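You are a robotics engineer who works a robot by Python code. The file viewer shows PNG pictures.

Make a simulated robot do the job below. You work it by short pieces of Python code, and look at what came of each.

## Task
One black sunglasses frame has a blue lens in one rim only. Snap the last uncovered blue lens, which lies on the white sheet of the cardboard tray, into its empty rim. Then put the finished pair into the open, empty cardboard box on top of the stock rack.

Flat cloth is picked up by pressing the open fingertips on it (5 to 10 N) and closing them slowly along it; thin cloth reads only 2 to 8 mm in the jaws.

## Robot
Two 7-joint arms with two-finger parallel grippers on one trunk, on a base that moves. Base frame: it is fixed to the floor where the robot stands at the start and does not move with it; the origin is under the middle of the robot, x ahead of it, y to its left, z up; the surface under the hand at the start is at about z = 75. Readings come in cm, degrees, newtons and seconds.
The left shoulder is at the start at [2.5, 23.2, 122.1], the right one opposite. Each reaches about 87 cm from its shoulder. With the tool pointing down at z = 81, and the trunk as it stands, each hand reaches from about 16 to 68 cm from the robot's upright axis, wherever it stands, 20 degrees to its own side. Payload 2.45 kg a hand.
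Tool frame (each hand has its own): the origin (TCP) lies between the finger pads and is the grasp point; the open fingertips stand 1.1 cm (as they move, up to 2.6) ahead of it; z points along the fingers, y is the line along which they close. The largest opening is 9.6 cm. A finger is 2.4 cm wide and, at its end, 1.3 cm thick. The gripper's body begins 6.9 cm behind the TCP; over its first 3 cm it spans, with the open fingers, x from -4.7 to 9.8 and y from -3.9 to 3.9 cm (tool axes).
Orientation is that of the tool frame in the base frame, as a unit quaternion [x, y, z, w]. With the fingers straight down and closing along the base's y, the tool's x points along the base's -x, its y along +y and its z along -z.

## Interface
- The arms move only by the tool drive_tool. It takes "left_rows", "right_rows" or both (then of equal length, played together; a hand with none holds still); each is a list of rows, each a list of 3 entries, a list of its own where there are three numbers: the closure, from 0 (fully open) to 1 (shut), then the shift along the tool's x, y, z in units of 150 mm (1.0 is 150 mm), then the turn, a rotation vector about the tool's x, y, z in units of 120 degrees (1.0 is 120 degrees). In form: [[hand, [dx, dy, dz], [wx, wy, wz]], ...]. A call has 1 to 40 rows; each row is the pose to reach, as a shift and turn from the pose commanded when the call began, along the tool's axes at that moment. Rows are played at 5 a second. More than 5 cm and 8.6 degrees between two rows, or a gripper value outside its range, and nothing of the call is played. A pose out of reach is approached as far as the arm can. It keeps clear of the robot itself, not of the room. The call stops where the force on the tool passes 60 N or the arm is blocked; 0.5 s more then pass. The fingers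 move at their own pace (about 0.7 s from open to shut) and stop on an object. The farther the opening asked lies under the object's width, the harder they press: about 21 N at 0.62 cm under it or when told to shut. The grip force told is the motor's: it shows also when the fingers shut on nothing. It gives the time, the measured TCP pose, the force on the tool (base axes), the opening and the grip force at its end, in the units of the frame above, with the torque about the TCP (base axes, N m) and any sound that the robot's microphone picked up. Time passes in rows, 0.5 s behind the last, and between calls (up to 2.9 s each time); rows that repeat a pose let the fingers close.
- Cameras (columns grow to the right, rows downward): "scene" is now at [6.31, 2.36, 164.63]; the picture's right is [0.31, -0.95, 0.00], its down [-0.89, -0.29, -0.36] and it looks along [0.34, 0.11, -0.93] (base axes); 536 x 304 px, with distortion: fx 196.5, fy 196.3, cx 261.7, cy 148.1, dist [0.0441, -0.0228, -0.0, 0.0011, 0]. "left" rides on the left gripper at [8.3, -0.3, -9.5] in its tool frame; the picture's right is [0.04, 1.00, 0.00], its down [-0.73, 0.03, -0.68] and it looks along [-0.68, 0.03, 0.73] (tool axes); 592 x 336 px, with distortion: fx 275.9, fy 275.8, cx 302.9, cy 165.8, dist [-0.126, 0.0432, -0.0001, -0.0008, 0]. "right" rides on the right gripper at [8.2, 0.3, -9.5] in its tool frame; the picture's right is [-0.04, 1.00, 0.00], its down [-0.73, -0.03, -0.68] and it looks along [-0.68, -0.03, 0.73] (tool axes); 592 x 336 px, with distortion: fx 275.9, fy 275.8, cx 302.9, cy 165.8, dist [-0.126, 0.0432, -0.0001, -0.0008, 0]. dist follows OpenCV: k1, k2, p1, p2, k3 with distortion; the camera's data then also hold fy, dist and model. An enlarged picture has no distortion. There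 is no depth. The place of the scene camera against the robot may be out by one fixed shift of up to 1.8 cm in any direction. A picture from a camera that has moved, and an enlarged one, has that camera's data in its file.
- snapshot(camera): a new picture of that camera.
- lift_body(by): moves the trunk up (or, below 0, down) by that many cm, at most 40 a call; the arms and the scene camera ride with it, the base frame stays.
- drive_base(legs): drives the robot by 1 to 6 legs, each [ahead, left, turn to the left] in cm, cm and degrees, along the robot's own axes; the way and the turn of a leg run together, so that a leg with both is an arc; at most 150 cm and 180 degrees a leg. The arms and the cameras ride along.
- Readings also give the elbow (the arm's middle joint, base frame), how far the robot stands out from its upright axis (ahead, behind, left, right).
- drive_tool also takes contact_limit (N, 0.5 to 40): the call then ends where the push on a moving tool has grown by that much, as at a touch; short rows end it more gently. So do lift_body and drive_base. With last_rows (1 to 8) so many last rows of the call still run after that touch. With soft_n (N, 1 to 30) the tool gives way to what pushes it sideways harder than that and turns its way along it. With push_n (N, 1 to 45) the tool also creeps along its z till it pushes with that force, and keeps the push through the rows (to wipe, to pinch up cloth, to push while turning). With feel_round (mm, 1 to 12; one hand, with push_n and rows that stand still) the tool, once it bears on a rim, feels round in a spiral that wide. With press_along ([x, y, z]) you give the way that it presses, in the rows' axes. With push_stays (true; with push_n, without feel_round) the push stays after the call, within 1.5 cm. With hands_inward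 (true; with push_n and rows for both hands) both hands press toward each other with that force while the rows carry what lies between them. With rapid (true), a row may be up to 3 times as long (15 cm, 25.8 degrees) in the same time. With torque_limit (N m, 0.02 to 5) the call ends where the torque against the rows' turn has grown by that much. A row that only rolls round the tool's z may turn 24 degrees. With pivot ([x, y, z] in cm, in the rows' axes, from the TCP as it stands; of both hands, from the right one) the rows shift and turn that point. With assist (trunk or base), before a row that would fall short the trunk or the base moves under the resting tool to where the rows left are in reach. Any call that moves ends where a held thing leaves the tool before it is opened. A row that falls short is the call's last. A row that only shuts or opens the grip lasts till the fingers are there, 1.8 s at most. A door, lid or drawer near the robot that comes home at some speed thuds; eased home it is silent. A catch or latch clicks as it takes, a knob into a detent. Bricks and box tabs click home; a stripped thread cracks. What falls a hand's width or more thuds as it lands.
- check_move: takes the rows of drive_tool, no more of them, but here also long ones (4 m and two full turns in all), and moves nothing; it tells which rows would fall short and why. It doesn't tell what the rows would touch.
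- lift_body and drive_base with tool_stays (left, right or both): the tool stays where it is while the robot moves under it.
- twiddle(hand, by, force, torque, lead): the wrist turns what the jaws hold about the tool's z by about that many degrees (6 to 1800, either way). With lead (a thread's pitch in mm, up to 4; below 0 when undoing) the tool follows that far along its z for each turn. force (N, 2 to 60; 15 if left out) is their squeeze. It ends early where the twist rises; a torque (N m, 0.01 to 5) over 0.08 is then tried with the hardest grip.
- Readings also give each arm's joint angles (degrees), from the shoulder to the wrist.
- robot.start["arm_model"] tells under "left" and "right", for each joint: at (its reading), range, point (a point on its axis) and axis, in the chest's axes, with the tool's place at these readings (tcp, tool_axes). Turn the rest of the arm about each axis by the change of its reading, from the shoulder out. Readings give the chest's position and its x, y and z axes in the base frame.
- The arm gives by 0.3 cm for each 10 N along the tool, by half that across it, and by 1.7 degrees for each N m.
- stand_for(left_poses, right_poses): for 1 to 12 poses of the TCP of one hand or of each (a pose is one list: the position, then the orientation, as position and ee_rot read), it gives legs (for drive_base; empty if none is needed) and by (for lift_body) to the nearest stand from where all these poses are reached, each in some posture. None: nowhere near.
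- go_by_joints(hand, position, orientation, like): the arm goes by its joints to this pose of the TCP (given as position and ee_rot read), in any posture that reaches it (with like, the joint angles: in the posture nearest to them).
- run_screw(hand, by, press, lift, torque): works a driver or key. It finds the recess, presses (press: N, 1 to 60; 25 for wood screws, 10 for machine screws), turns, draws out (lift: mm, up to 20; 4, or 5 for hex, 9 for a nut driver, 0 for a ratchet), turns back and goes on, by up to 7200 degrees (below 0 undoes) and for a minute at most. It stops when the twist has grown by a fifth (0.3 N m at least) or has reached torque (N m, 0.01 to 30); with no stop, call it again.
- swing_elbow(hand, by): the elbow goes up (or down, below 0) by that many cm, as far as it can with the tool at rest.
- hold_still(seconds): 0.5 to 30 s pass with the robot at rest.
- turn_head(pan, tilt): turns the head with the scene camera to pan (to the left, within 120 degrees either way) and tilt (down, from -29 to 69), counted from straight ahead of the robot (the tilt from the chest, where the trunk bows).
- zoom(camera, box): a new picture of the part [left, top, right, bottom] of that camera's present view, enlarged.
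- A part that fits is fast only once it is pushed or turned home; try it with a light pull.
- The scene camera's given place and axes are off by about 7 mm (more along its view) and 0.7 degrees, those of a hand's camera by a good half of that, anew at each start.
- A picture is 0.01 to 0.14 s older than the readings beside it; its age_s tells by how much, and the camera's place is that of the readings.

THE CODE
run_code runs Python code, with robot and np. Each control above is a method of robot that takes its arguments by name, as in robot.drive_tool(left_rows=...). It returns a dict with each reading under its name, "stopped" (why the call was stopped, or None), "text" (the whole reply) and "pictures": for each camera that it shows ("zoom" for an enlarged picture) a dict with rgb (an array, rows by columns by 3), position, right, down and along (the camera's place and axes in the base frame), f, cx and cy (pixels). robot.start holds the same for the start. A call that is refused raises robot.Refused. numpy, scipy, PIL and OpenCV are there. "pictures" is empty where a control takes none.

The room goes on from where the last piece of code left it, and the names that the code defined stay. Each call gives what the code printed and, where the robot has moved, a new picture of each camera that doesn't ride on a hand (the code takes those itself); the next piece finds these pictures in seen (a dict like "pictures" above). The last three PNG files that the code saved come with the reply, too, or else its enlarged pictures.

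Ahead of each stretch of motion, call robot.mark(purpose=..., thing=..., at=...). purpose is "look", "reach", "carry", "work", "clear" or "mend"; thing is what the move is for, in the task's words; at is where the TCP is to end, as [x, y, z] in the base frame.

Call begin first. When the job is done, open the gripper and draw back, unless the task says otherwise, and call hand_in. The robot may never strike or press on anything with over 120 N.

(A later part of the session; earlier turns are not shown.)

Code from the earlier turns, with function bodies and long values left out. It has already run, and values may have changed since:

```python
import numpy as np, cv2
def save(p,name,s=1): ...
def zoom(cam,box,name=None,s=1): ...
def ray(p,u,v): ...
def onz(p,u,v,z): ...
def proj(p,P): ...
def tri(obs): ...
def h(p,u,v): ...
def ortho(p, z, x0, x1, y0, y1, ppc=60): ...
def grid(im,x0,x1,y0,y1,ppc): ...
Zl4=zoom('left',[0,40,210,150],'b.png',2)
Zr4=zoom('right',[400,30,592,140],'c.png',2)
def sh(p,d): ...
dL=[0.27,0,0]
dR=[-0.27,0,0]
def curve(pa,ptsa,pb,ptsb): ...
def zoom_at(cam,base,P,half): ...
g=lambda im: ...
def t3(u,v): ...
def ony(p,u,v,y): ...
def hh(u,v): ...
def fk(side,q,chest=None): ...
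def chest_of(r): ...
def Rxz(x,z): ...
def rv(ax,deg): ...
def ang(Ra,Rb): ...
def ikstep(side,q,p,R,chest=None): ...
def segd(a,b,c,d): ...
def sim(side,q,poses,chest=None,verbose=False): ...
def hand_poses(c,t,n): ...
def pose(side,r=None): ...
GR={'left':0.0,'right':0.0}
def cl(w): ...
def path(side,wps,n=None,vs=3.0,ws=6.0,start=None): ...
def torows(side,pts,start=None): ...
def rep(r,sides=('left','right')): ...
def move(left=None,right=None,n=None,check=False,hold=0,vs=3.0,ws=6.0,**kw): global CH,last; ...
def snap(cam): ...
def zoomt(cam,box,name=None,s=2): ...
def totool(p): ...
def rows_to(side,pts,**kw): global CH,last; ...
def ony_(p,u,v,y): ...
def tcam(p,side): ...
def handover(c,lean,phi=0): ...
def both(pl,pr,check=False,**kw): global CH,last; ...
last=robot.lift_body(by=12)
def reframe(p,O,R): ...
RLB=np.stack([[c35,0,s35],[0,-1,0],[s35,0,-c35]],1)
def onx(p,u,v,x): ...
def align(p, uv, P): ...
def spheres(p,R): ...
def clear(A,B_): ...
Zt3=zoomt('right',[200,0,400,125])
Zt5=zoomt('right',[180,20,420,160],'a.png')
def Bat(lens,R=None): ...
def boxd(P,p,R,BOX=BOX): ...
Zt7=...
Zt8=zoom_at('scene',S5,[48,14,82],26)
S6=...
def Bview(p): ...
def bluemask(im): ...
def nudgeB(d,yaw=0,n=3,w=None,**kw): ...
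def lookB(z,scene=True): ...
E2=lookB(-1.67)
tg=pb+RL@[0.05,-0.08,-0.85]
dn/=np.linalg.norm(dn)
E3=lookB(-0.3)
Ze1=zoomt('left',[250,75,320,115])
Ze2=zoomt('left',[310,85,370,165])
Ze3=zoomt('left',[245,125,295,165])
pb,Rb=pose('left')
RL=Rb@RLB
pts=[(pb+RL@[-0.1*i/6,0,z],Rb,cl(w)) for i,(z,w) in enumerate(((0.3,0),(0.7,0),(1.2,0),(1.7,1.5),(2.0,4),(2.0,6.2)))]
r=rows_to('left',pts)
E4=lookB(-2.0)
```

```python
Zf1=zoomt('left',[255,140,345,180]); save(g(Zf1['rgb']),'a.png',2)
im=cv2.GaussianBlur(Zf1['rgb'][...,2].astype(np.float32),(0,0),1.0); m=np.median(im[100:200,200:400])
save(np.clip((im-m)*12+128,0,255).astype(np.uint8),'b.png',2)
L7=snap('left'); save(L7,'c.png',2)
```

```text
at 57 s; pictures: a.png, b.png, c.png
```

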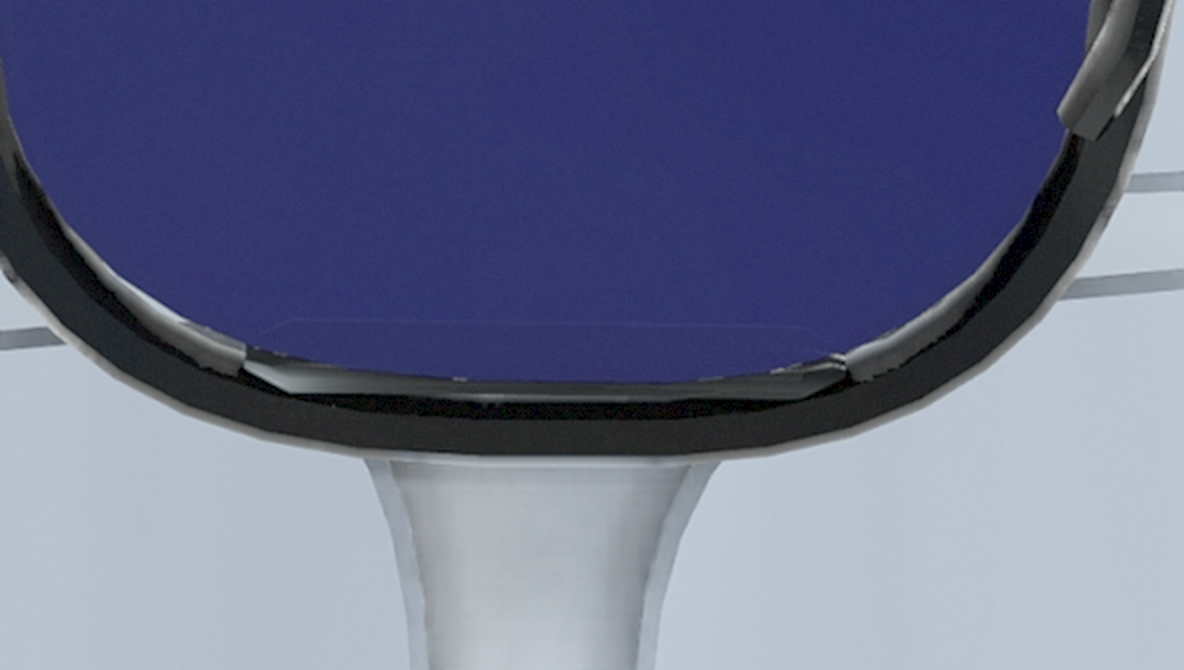

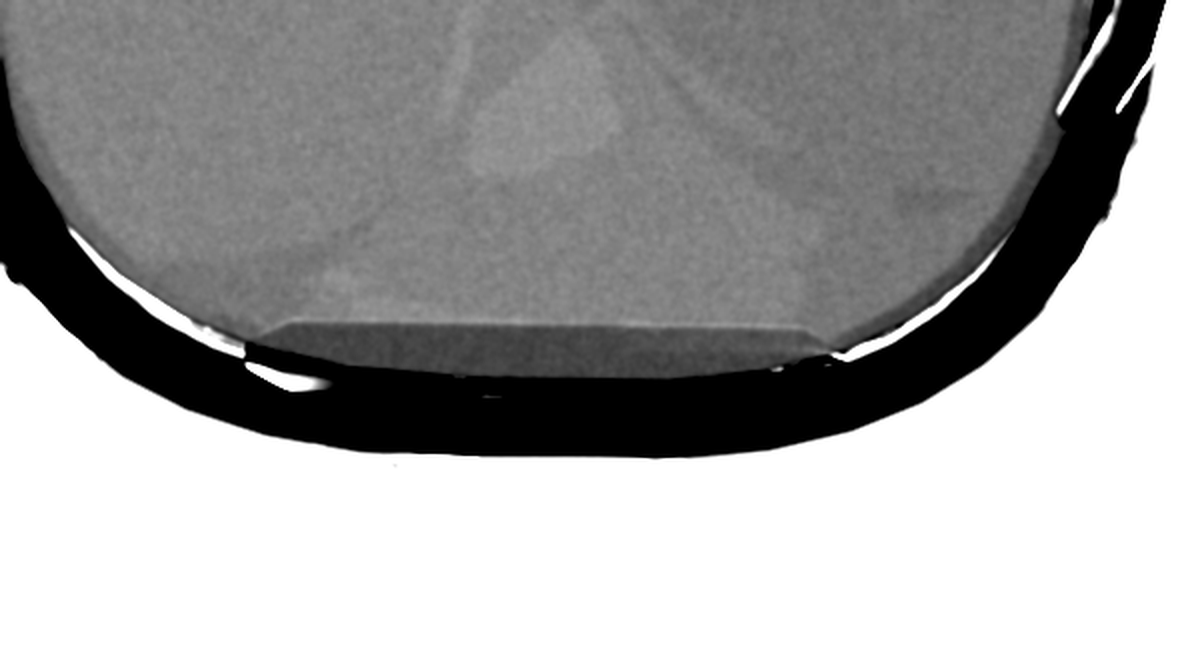

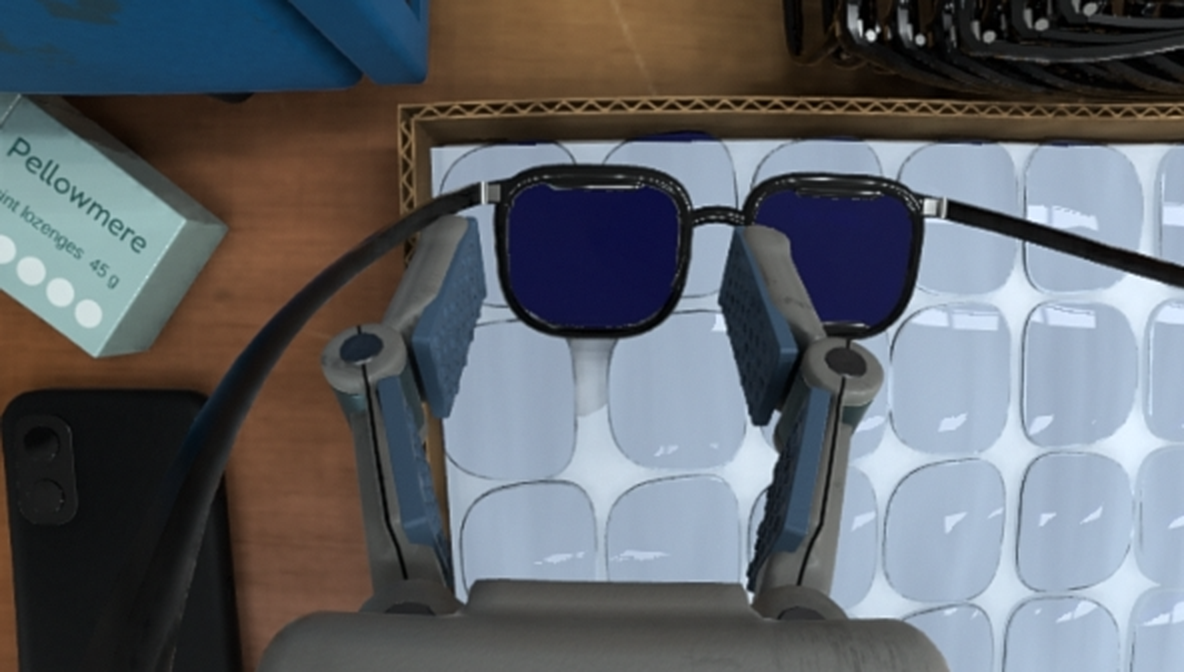

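```python
B=(44,53,7,24)
def pair(E,name):
    a=grid(g(ortho(E[0],76.75,*B,70)),*B,70); b=grid(g(ortho(sh(E[2],[0,-1.3,0]),76.75,*B,70)),*B,70)
    save(np.vstack([a,b]),name)
pair(E2,'a.png'); pair(E3,'b.png'); pair(E4,'c.png')
```

```text
at 57 s; pictures: a.png, b.png, c.png
```

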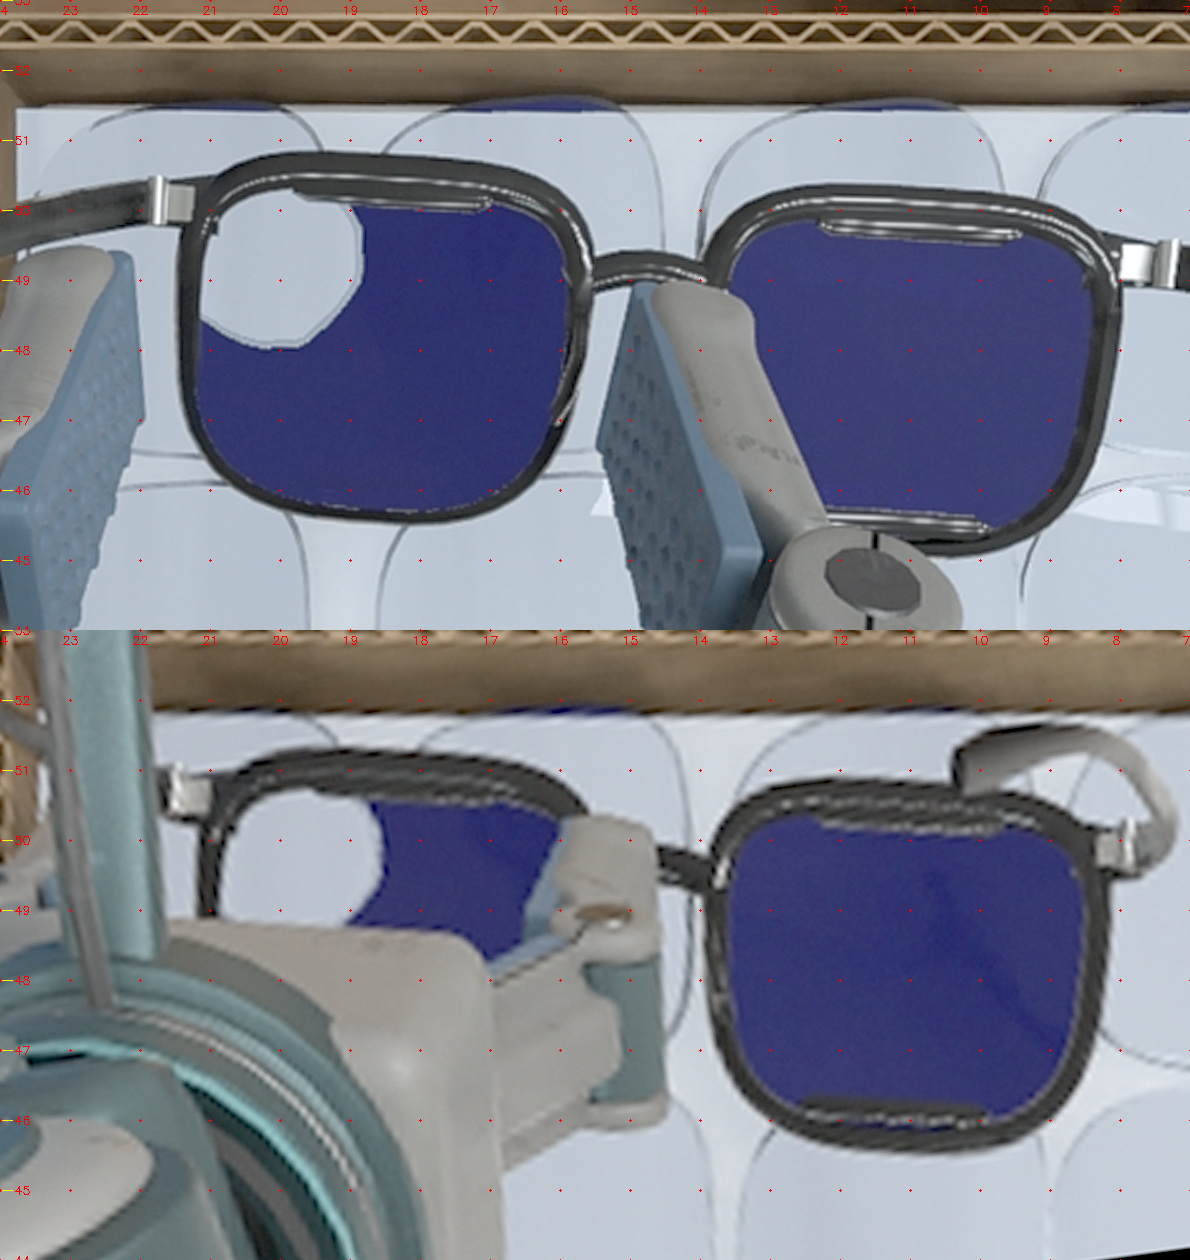

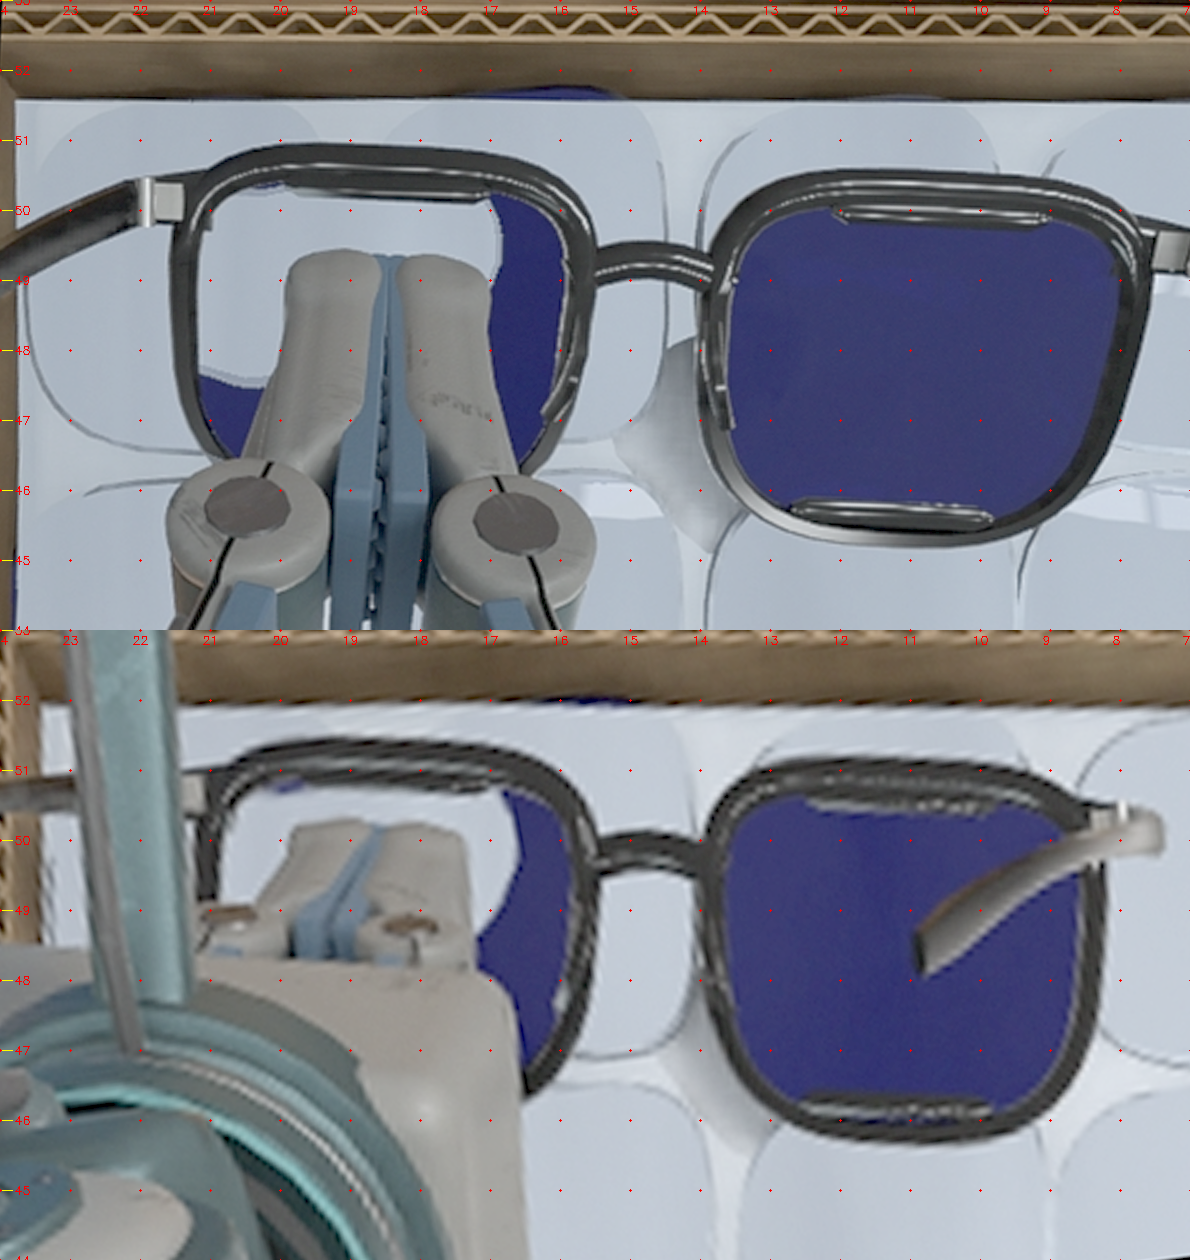

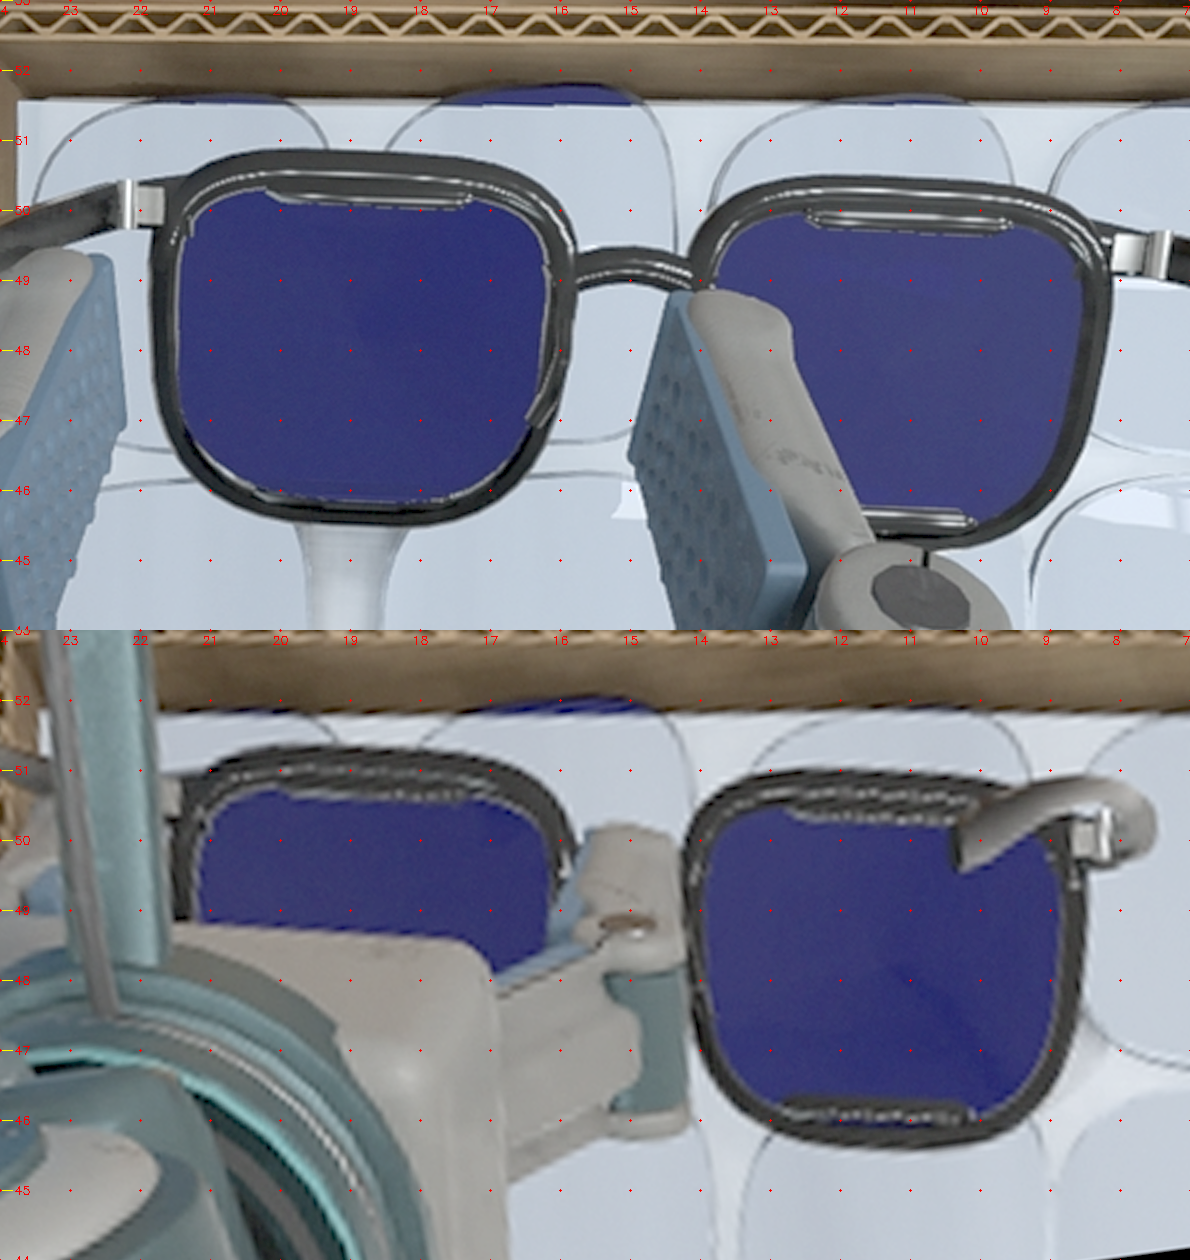

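```python
print('dot1',tri([h(Zt3,818,303),h(Zt5,835,377),h(sh(Zt8,[-0.2,-1.3,0]),651,154)]),tri([h(sh(Zr4,dR),164,496),h(sh(Zl4,dL),624,399)]))
print('dot2',tri([h(sh(Zr4,dR),98,496),h(sh(Zl4,dL),562,396)]))
for z in (77,79,80): print(z,onz(Zt3,*hh(795,270),z),onz(Zt3,*hh(770,400),z),onz(Zt3,*hh(725,620),z))
print('wall',onz(Zt3,*hh(675,300),78.3),onz(Zt3,*hh(707,300),78.3))
th=48
def RAg(yaw,pitch,th=48):
    s,c_=np.sin(np.radians(th)),np.cos(np.radians(th))
    return rv([0,0,1],yaw)@rv([0,1,0],-pitch)@Rxz([0,c_,s],[0,s,-c_])
CORN=np.array([-1.2,0,2.3])
Rg=RAg(-3,6); Pg=np.array([47.7,11.2,77.0])-Rg@CORN; print(Pg)
print('knuckle',Pg+Rg@[-1.3,5.0,-1.3],Pg+Rg@[1.3,5.0,-1.3])
GR['right']=1.0
move(right=[(Pg+[-1,-2,3],Rg,cl(5.7)),(Pg,Rg)],check=True)
print(sim('right',last['right_joint angles'],[(Pg,Rg)],verbose=True))
B=(33,54,-3,25)
save(grid(ortho(Zt7 and sh(Zt7,[-0.27,-1.1,0]),76.75,*B,40),*B,40),'a.png')
```

```text
dot1 (array([53.67, 11.11, 79.23]), [0.06, 0.09, 0.14]) (array([53.77, 11.2 , 79.42]), [0.01, 0.01])
dot2 (array([53.73,  9.8 , 79.42]), [0.01, 0.01])
77 [54.1  12.08 77.  ] [53.66 10.09 77.  ] [52.84  6.57 77.  ]
79 [53.41 11.67 79.  ] [53.01  9.85 79.  ] [52.26  6.65 79.  ]
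80 [53.07 11.46 80.  ] [52.69  9.73 80.  ] [51.97  6.68 80.  ]
wall [51.76 11.38 78.3 ] [52.26 11.38 78.3 ]
[47.4  10.31 79.42]
knuckle [52.28  8.21 79.84] [52.17  9.96 81.77]
8 every row is in reach
right [ 47.   7. -91.  50. -66.  26. -82.] elbow [ 27. -24. 111.] wrist [45. -5. 93.] 0.0
(151, np.float64(0.0), np.float64(52.4), 25, -24, array([ 47.,   7., -91.,  50., -66.,  26., -82.]))
at 57 s; pictures: scene, a.png
```

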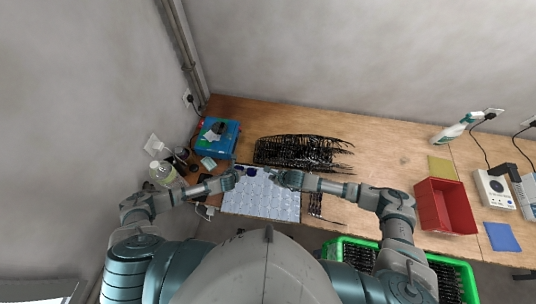

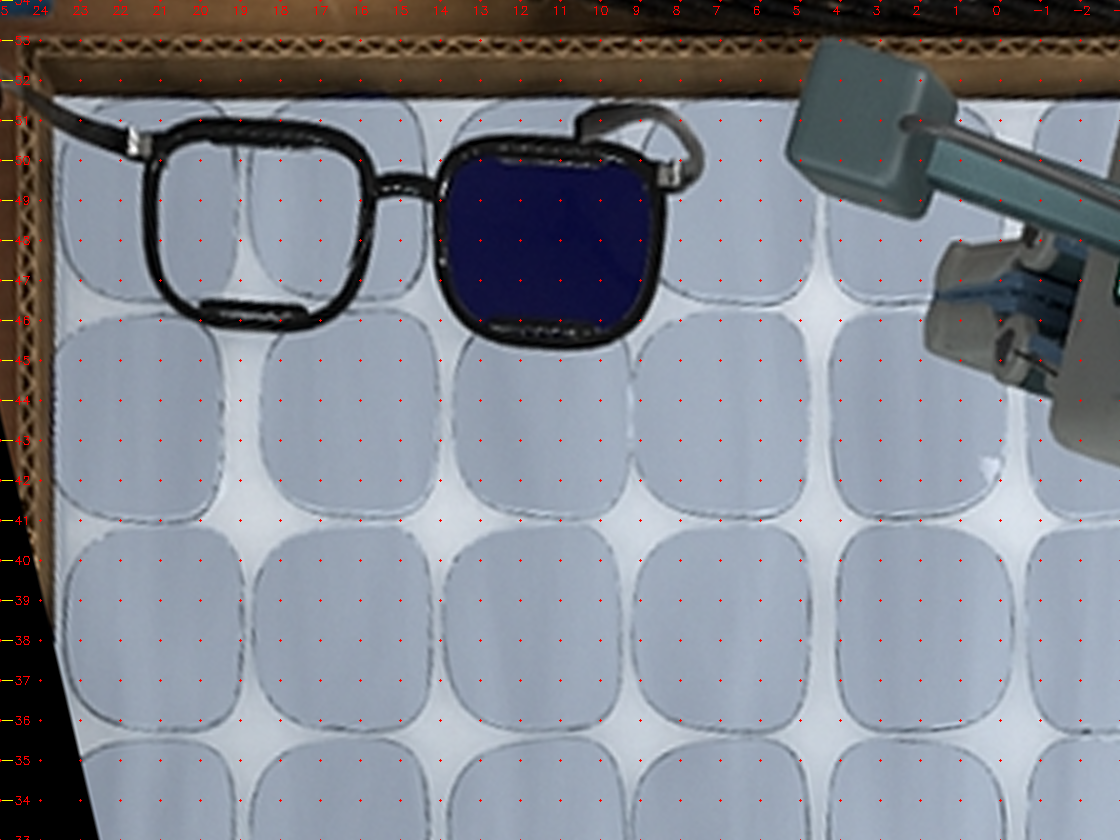

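```python
pa,Ra=pose('right'); pb,Rb=pose('left')
robot.mark(purpose='mend',thing='black sunglasses frame, grip it by its filled rim',at=Pg.tolist())
wr=[(Pg+[-1.3,-6.0,3.8],Rg,cl(5.7)),(Pg+[-0.3,-0.8,1.8],Rg,cl(5.6))]
pr=path('right',wr,10)
pl=path('left',[(pb+[-0.8,0,0.4],Rb,cl(0.0))],6)
r=both(pl,pr)
R8=snap('right'); save(R8,'a.png',2)
Zg=zoomt('right',[200,40,400,175]); save(g(Zg['rgb']),'b.png',2)
Zgl=zoomt('left',[225,45,560,200]); save(g(Zgl['rgb']),'c.png',2)
```

```text
t 59.6 stopped: None [("left joints allow a turn about the tool's z of", [120.0, -240.0]), ("right joints allow a turn about the tool's z of", [330.0, -100.0])]
left [45.48, 18.67, 81.55] F [0.1, -0.6, -1.0] T [0.0, 0.01, 0.02] gap 0.03 grip 16.5 q [26.8, 41.0, -72.2, 99.3, 0.0, -54.4, -106.1] elb [15.31, 43.67, 109.64]
right [47.18, 9.51, 81.19] F [0.1, 0.0, -0.5] T [0.0, 0.0, -0.04] gap 5.63 grip 0.0 q [49.0, 11.7, -93.0, 59.4, -71.1, 23.9, -73.2] elb [27.61, -27.24, 111.68]
at 60 s; pictures: scene, a.png, b.png, c.png
```

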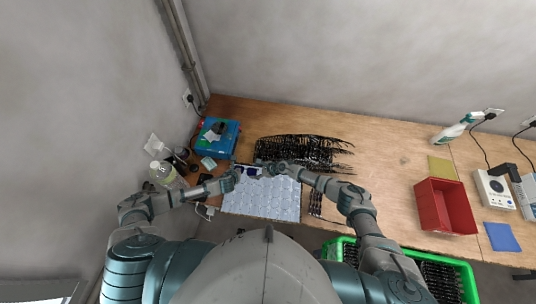

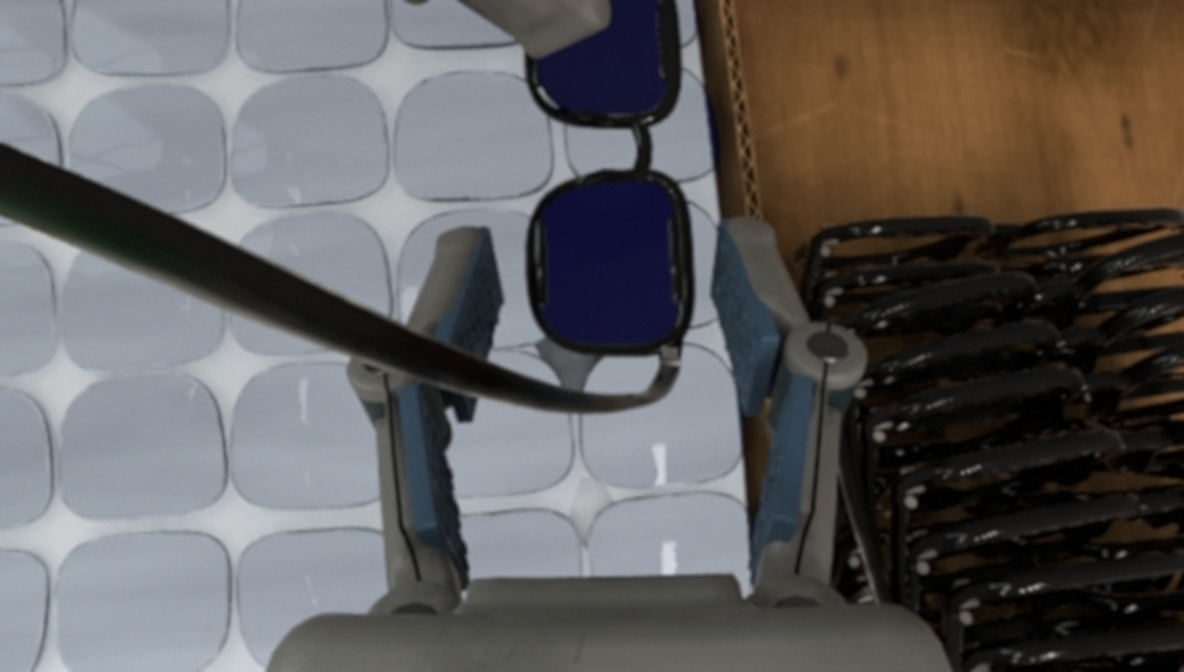

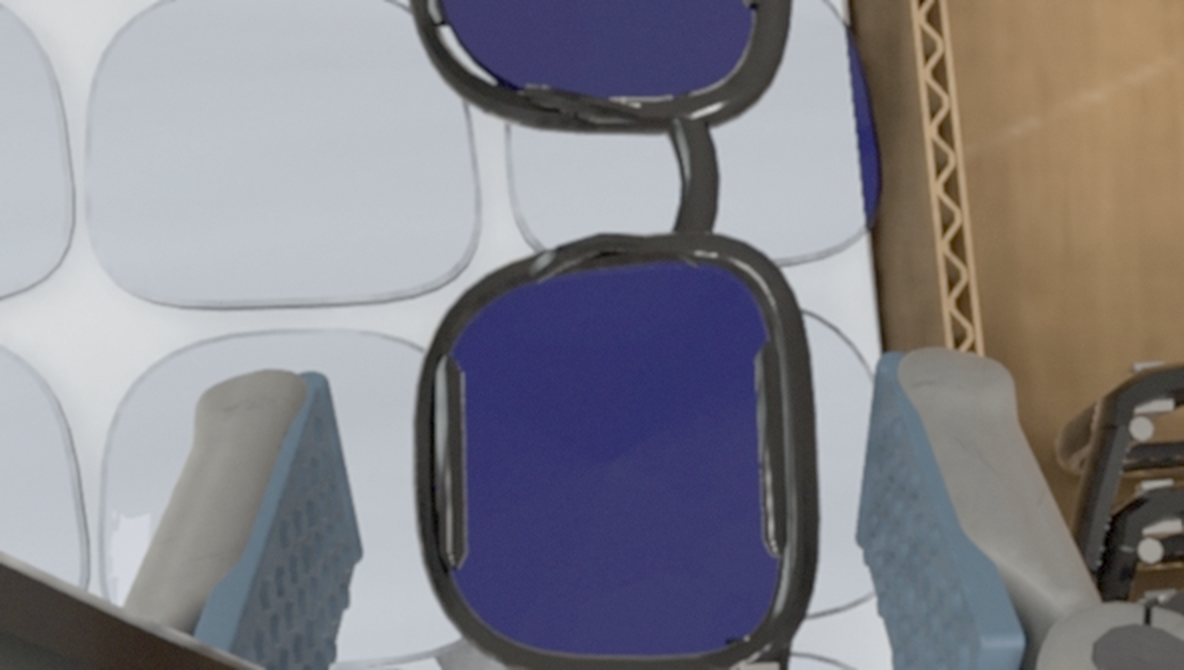

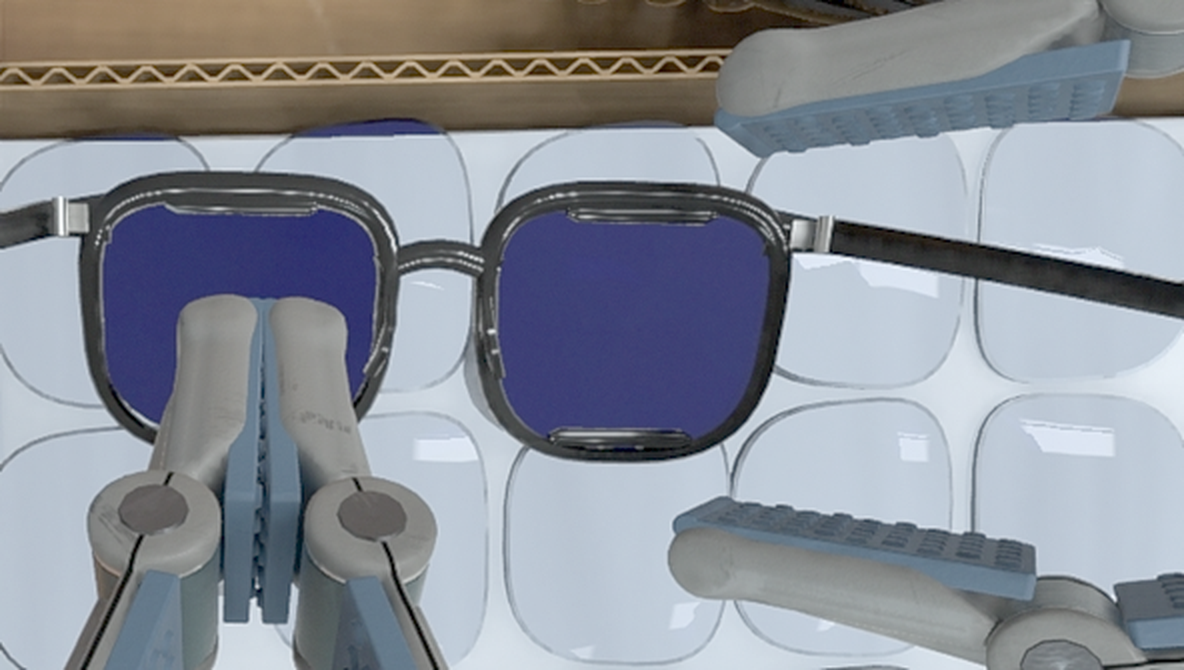

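```python
F={'Rbot_nose':((447,353),(547,437)),'Rbot_out':((457,570),(691,439)),'Rtop_nose':((768,342),(566,215)),'Rtop_out':((778,556),(718,217)),
'Ltop_nose':((752,10),(317,208)),'bridge':((700,177),(440,252)),
'near_low':((362,556),(724,496)),'far_low':((857,538),(762,155)),'near_up':((325,376),(674,520)),'far_up':((882,357),(717,122))}
X={}
for k,(u,v) in F.items():
    X[k],e=tri([h(Zg,*u),h(Zgl,*v)]); print(k,X[k],e)
pa,Ra=pose('right')
print('kin corners',pa+Ra@[-1.2,-2.81,2.2],pa+Ra@[-1.2,2.81,2.2])
bot=(X['Rbot_nose']+X['Rbot_out'])/2; top=(X['Rtop_nose']+X['Rtop_out'])/2; d=top-bot
print('centre',(top+bot)/2,'pitch',np.degrees(np.arctan2(d[2],d[0])),'yaw',np.degrees(np.arctan2(d[1],d[0])))
d2=X['Ltop_nose']-X['Rtop_out']; print('yaw',-np.degrees(np.arctan2(d2[0],d2[1])),'roll',np.degrees(np.arctan2(d2[2],d2[1])))
print('edges',onz(Zg,*hh(416,460),bot[2]-0.15),onz(Zg,*hh(819,470),top[2]-0.15),'wall',onz(Zg,*hh(945,330),78.33),onz(Zgl,*hh(680,80),78.33))
```

```text
Rbot_nose [45.72 13.14 77.38] [0.04, 0.04]
Rbot_out [45.63 10.38 77.33] [0.0, 0.0]
Rtop_nose [49.7  12.91 77.85] [0.02, 0.02]
Rtop_out [49.57 10.2  77.95] [0.03, 0.03]
Ltop_nose [49.95 17.36 77.7 ] [0.05, 0.05]
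bridge [49.1  15.16 77.69] [0.06, 0.06]
near_low [44.62 10.43 78.59] [0.02, 0.02]
far_low [50.24 10.17 79.23] [0.06, 0.06]
near_up [44.46 12.09 80.14] [0.03, 0.03]
far_up [50.26 11.78 80.81] [0.08, 0.08]
kin corners [44.67 10.48 78.55] [50.26 10.19 79.13]
centre [47.65 11.66 77.63] pitch 7.756982339109935 yaw -2.9186842764074994
yaw -3.0588944880221276 roll -1.9981288918719604
edges [45.2  11.83 77.21] [50.2  11.27 77.75] wall [51.77 12.79 78.33] [51.86 11.07 78.33]
at 60 s; pictures: none, as the robot has not moved
```

```python
Rg=RAg(-3,7.7); CORN=np.array([-1.2,0,2.2])
def Aat(cn,R): return np.array(cn)-R@CORN
pts=path('right',[(Aat([47.62,11.4,78.3],Rg),Rg),(Aat([47.65,11.5,77.8],Rg),Rg)],4)
pts+=[(Aat([47.66,11.5,z],Rg),Rg,GR['right']) for z in np.arange(77.68,76.8,-0.1)]
r=rows_to('right',pts,contact_limit=3.5)
pa,Ra=pose('right'); print('corners',pa+Ra@[-1.2,-2.81,2.2],pa+Ra@[-1.2,2.81,2.2])
def look2():
    a=zoomt('right',[200,40,400,175]); save(g(a['rgb']),'a.png',2)
    b=zoomt('left',[225,45,560,200]); save(g(b['rgb']),'b.png',2); return a,b
H1=look2()
```

```text
t 61.9 stopped: stopped in row 9 (right hand): the force on the tool changed by as much as was asked; the commanded pose now lies on the row's line, as far along as the tool got [("right joints allow a turn about the tool's z of", [330.0, -90.0]), ('stopped in row 9 (right hand)', "the force on the tool changed by as much as was asked; the commanded pose now lies on the row's line, as far along as the tool got")]
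right [47.22, 10.69, 80.01] F [0.4, 1.4, 1.8] T [0.02, 0.02, 0.02] gap 5.63 grip 0.2 q [47.4, 8.9, -92.2, 55.4, -71.6, 22.4, -75.9] elb [27.25, -25.38, 110.85]
corners [44.81 11.67 77.29] [50.37 11.34 78.05]
at 62 s; pictures: scene, a.png, b.png
```

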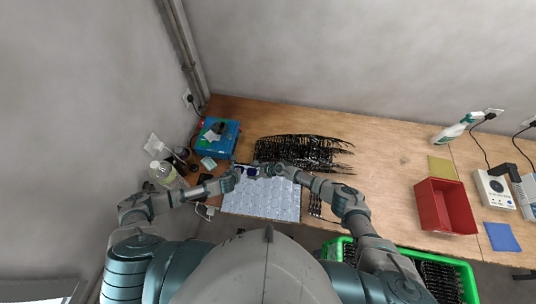

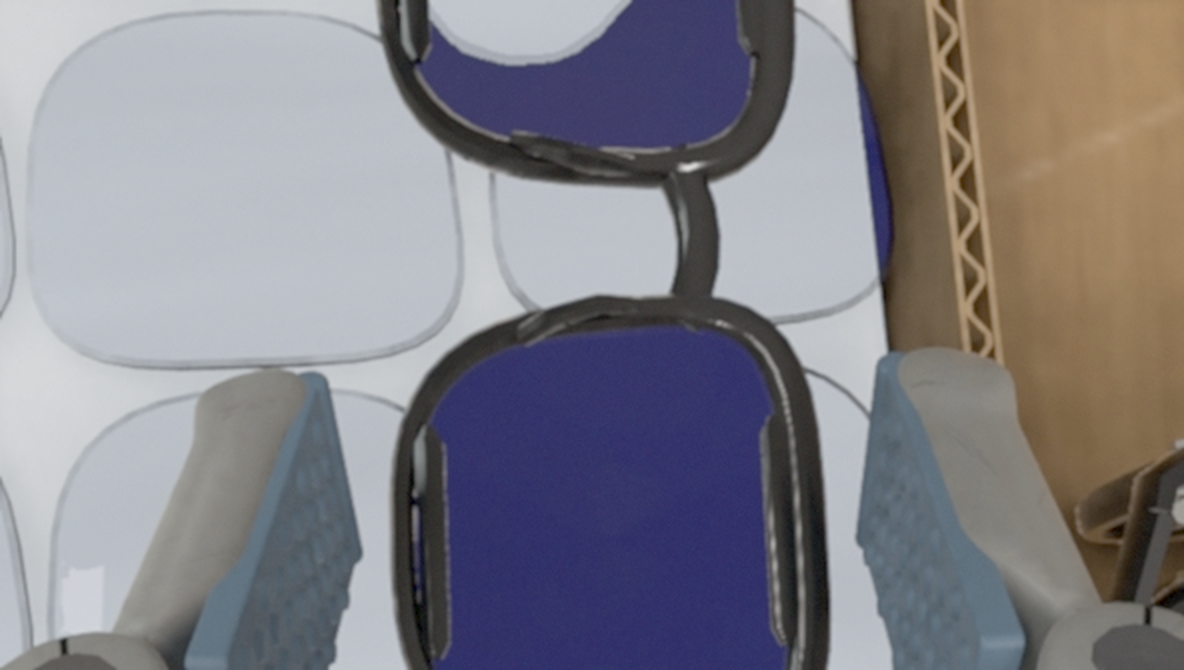

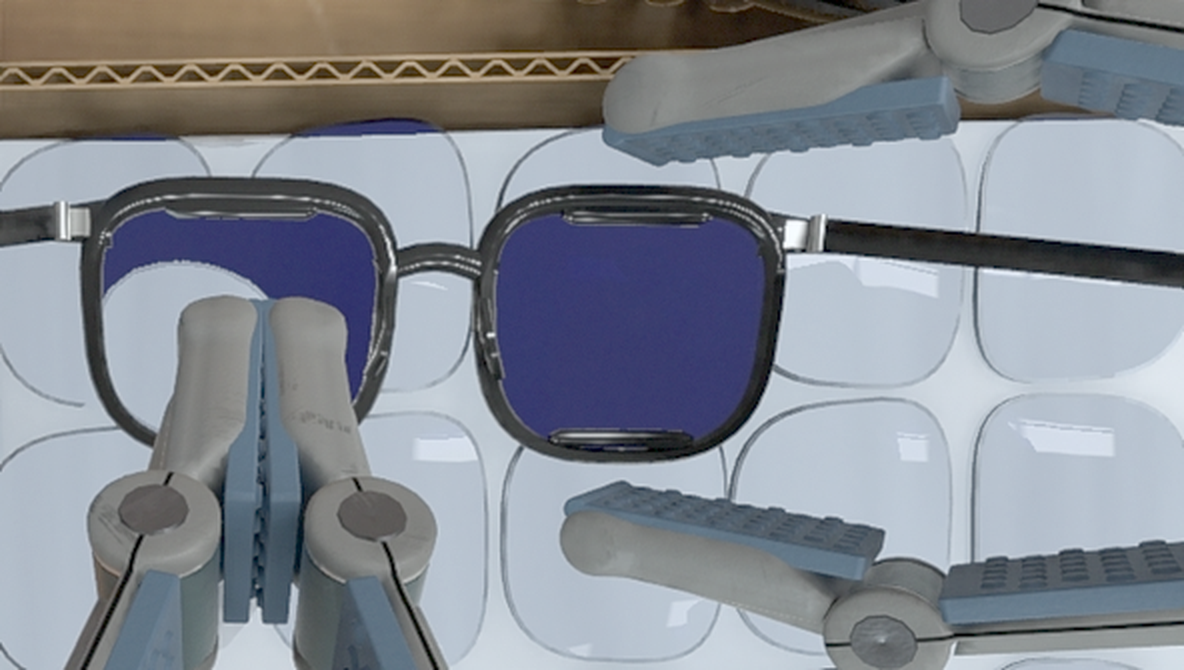

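```python
print(r['text'][-300:])
Zh1=zoomt('right',[245,5,355,75]); save(g(Zh1['rgb']),'a.png',2)
Zh2=zoomt('left',[250,110,360,180]); save(g(Zh2['rgb']),'b.png',2)
F={'Rbot_nose':((424,424),(547,438)),'Rbot_out':((438,658),(693,440)),'Rtop_nose':((775,413),(562,216)),'Rtop_out':((787,646),(712,219)),
'Ltop_nose':((755,53),(315,213)),'bridge':((697,235),(437,256)),
'near_low':((362,556),(622,481)),'far_low':((857,538),(660,167)),'near_up':((325,376),(565,504)),'far_up':((882,357),(605,137))}
for k,(u,v) in F.items():
    X[k],e=tri([h(H1[0],*u),h(H1[1],*v)]); print(k,X[k],e)
Zh3=zoom_at('scene',S6,[48.5,14,79],24); save(g(Zh3['rgb']),'c.png',2)
```

```text
t position: [0.42, 0.29, 134.15]
chest axes: [[1.0, 0.0, -0.0049], [0.0, 1.0, -0.0013], [0.0049, 0.0013, 1.0]]
head pan, tilt: [7.9, 59.9]
stopped in row 9 (right hand): the force on the tool changed by as much as was asked; the commanded pose now lies on the row's line, as far along as the tool got
Rbot_nose [45.66 13.11 77.31] [0.06, 0.06]
Rbot_out [45.58 10.39 77.44] [0.02, 0.02]
Rtop_nose [49.69 12.92 77.67] [0.05, 0.05]
Rtop_out [49.55 10.2  77.74] [0.05, 0.05]
Ltop_nose [49.91 17.39 77.51] [0.04, 0.04]
bridge [49.04 15.17 77.47] [0.08, 0.08]
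near_low [44.82 11.64 77.2 ] [0.04, 0.04]
far_low [50.39 11.33 78.11] [0.06, 0.06]
near_up [44.62 13.31 78.75] [0.02, 0.02]
far_up [50.4  12.96 79.64] [0.11, 0.11]
at 62 s; pictures: a.png, b.png, c.png
```

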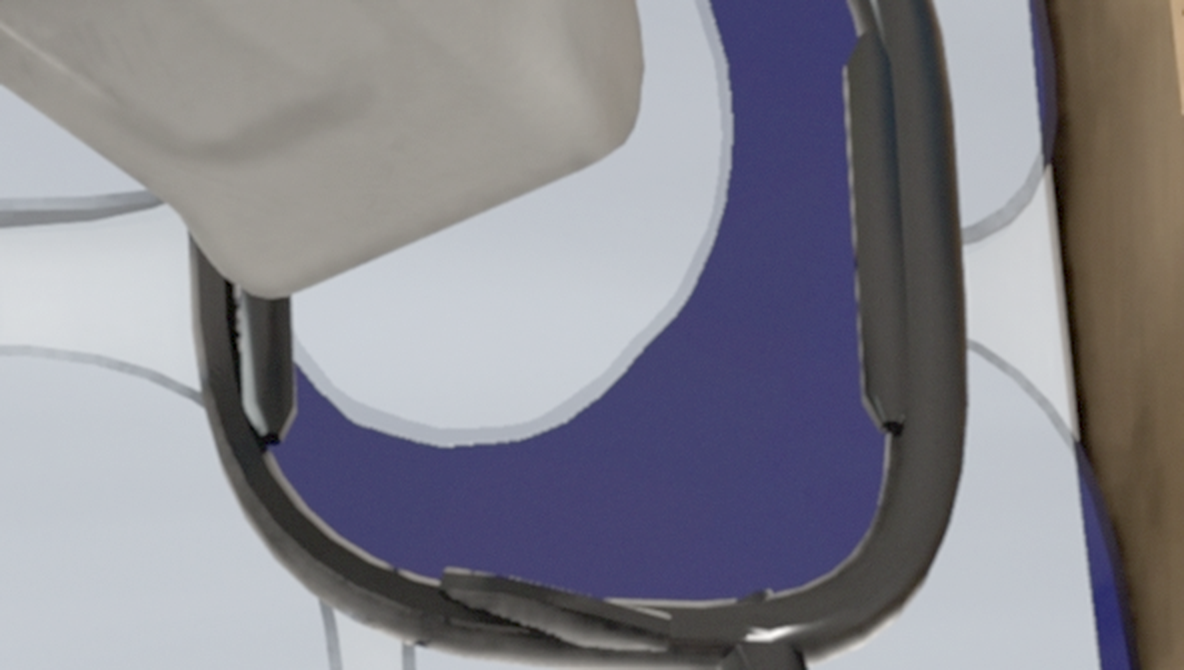

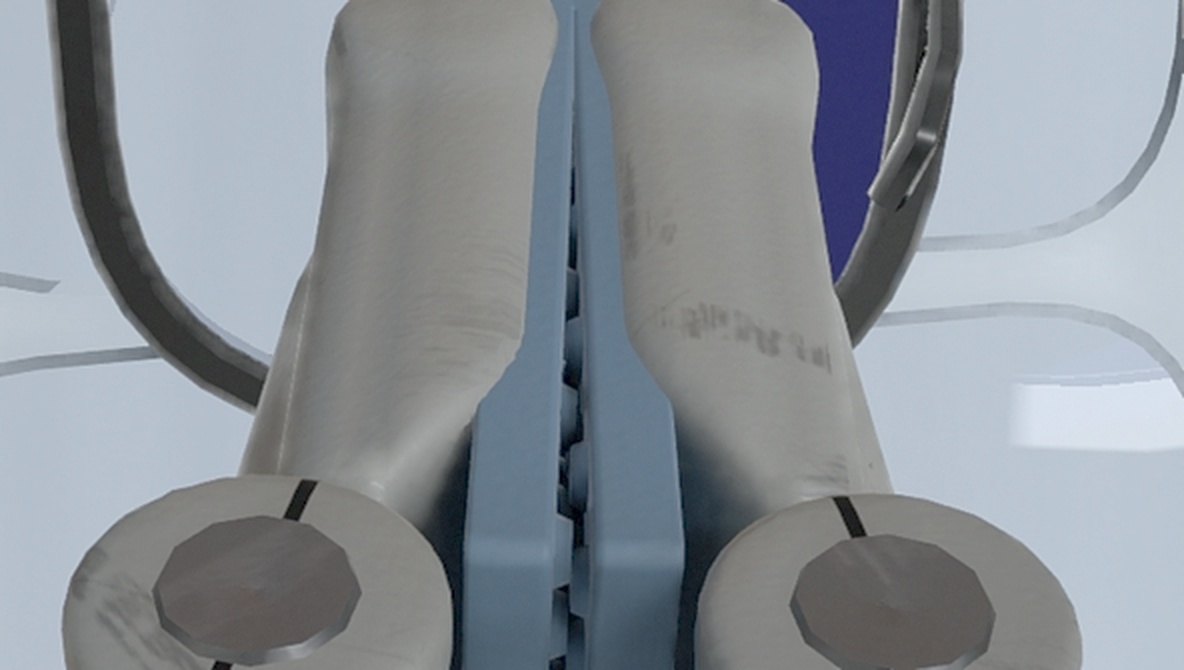

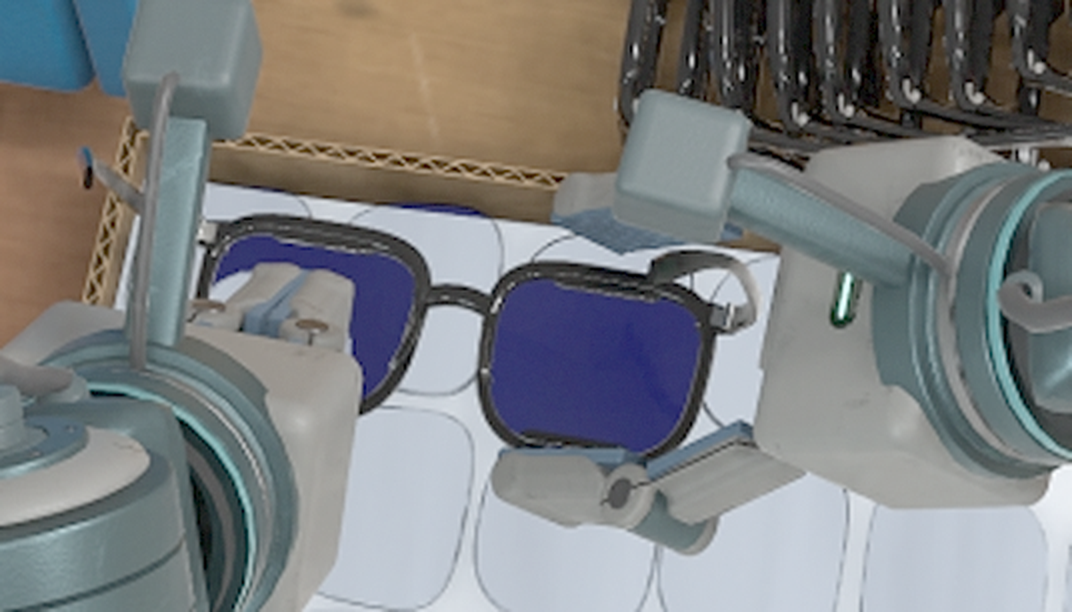

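```python
Rg=RAg(-3,1.5)
pts=path('right',[(Aat([47.6,11.45,77.5],Rg),Rg)],3)
pts+=[(Aat([47.6,11.45,z],Rg),Rg,GR['right']) for z in np.arange(77.4,76.6,-0.1)]
r=rows_to('right',pts,contact_limit=4)
pa,Ra=pose('right'); print('corners',pa+Ra@[-1.2,-2.81,2.2],pa+Ra@[-1.2,2.81,2.2])
H2=look2()
```

```text
t 64.1 stopped: stopped in row 9 (right hand): the force on the tool changed by as much as was asked; the commanded pose now lies on the row's line, as far along as the tool got [("right joints allow a turn about the tool's z of", [300.0, -90.0]), ('stopped in row 9 (right hand)', "the force on the tool changed by as much as was asked; the commanded pose now lies on the row's line, as far along as the tool got")]
right [47.55, 10.73, 79.48] F [-0.7, 0.7, 0.7] T [0.01, 0.03, -0.01] gap 5.63 grip 0.3 q [46.8, 6.1, -88.3, 48.5, -66.7, 30.8, -79.6] elb [27.3, -23.77, 110.7]
corners [44.85 11.7  77.05] [50.46 11.42 77.19]
at 64 s; pictures: scene, a.png, b.png
```

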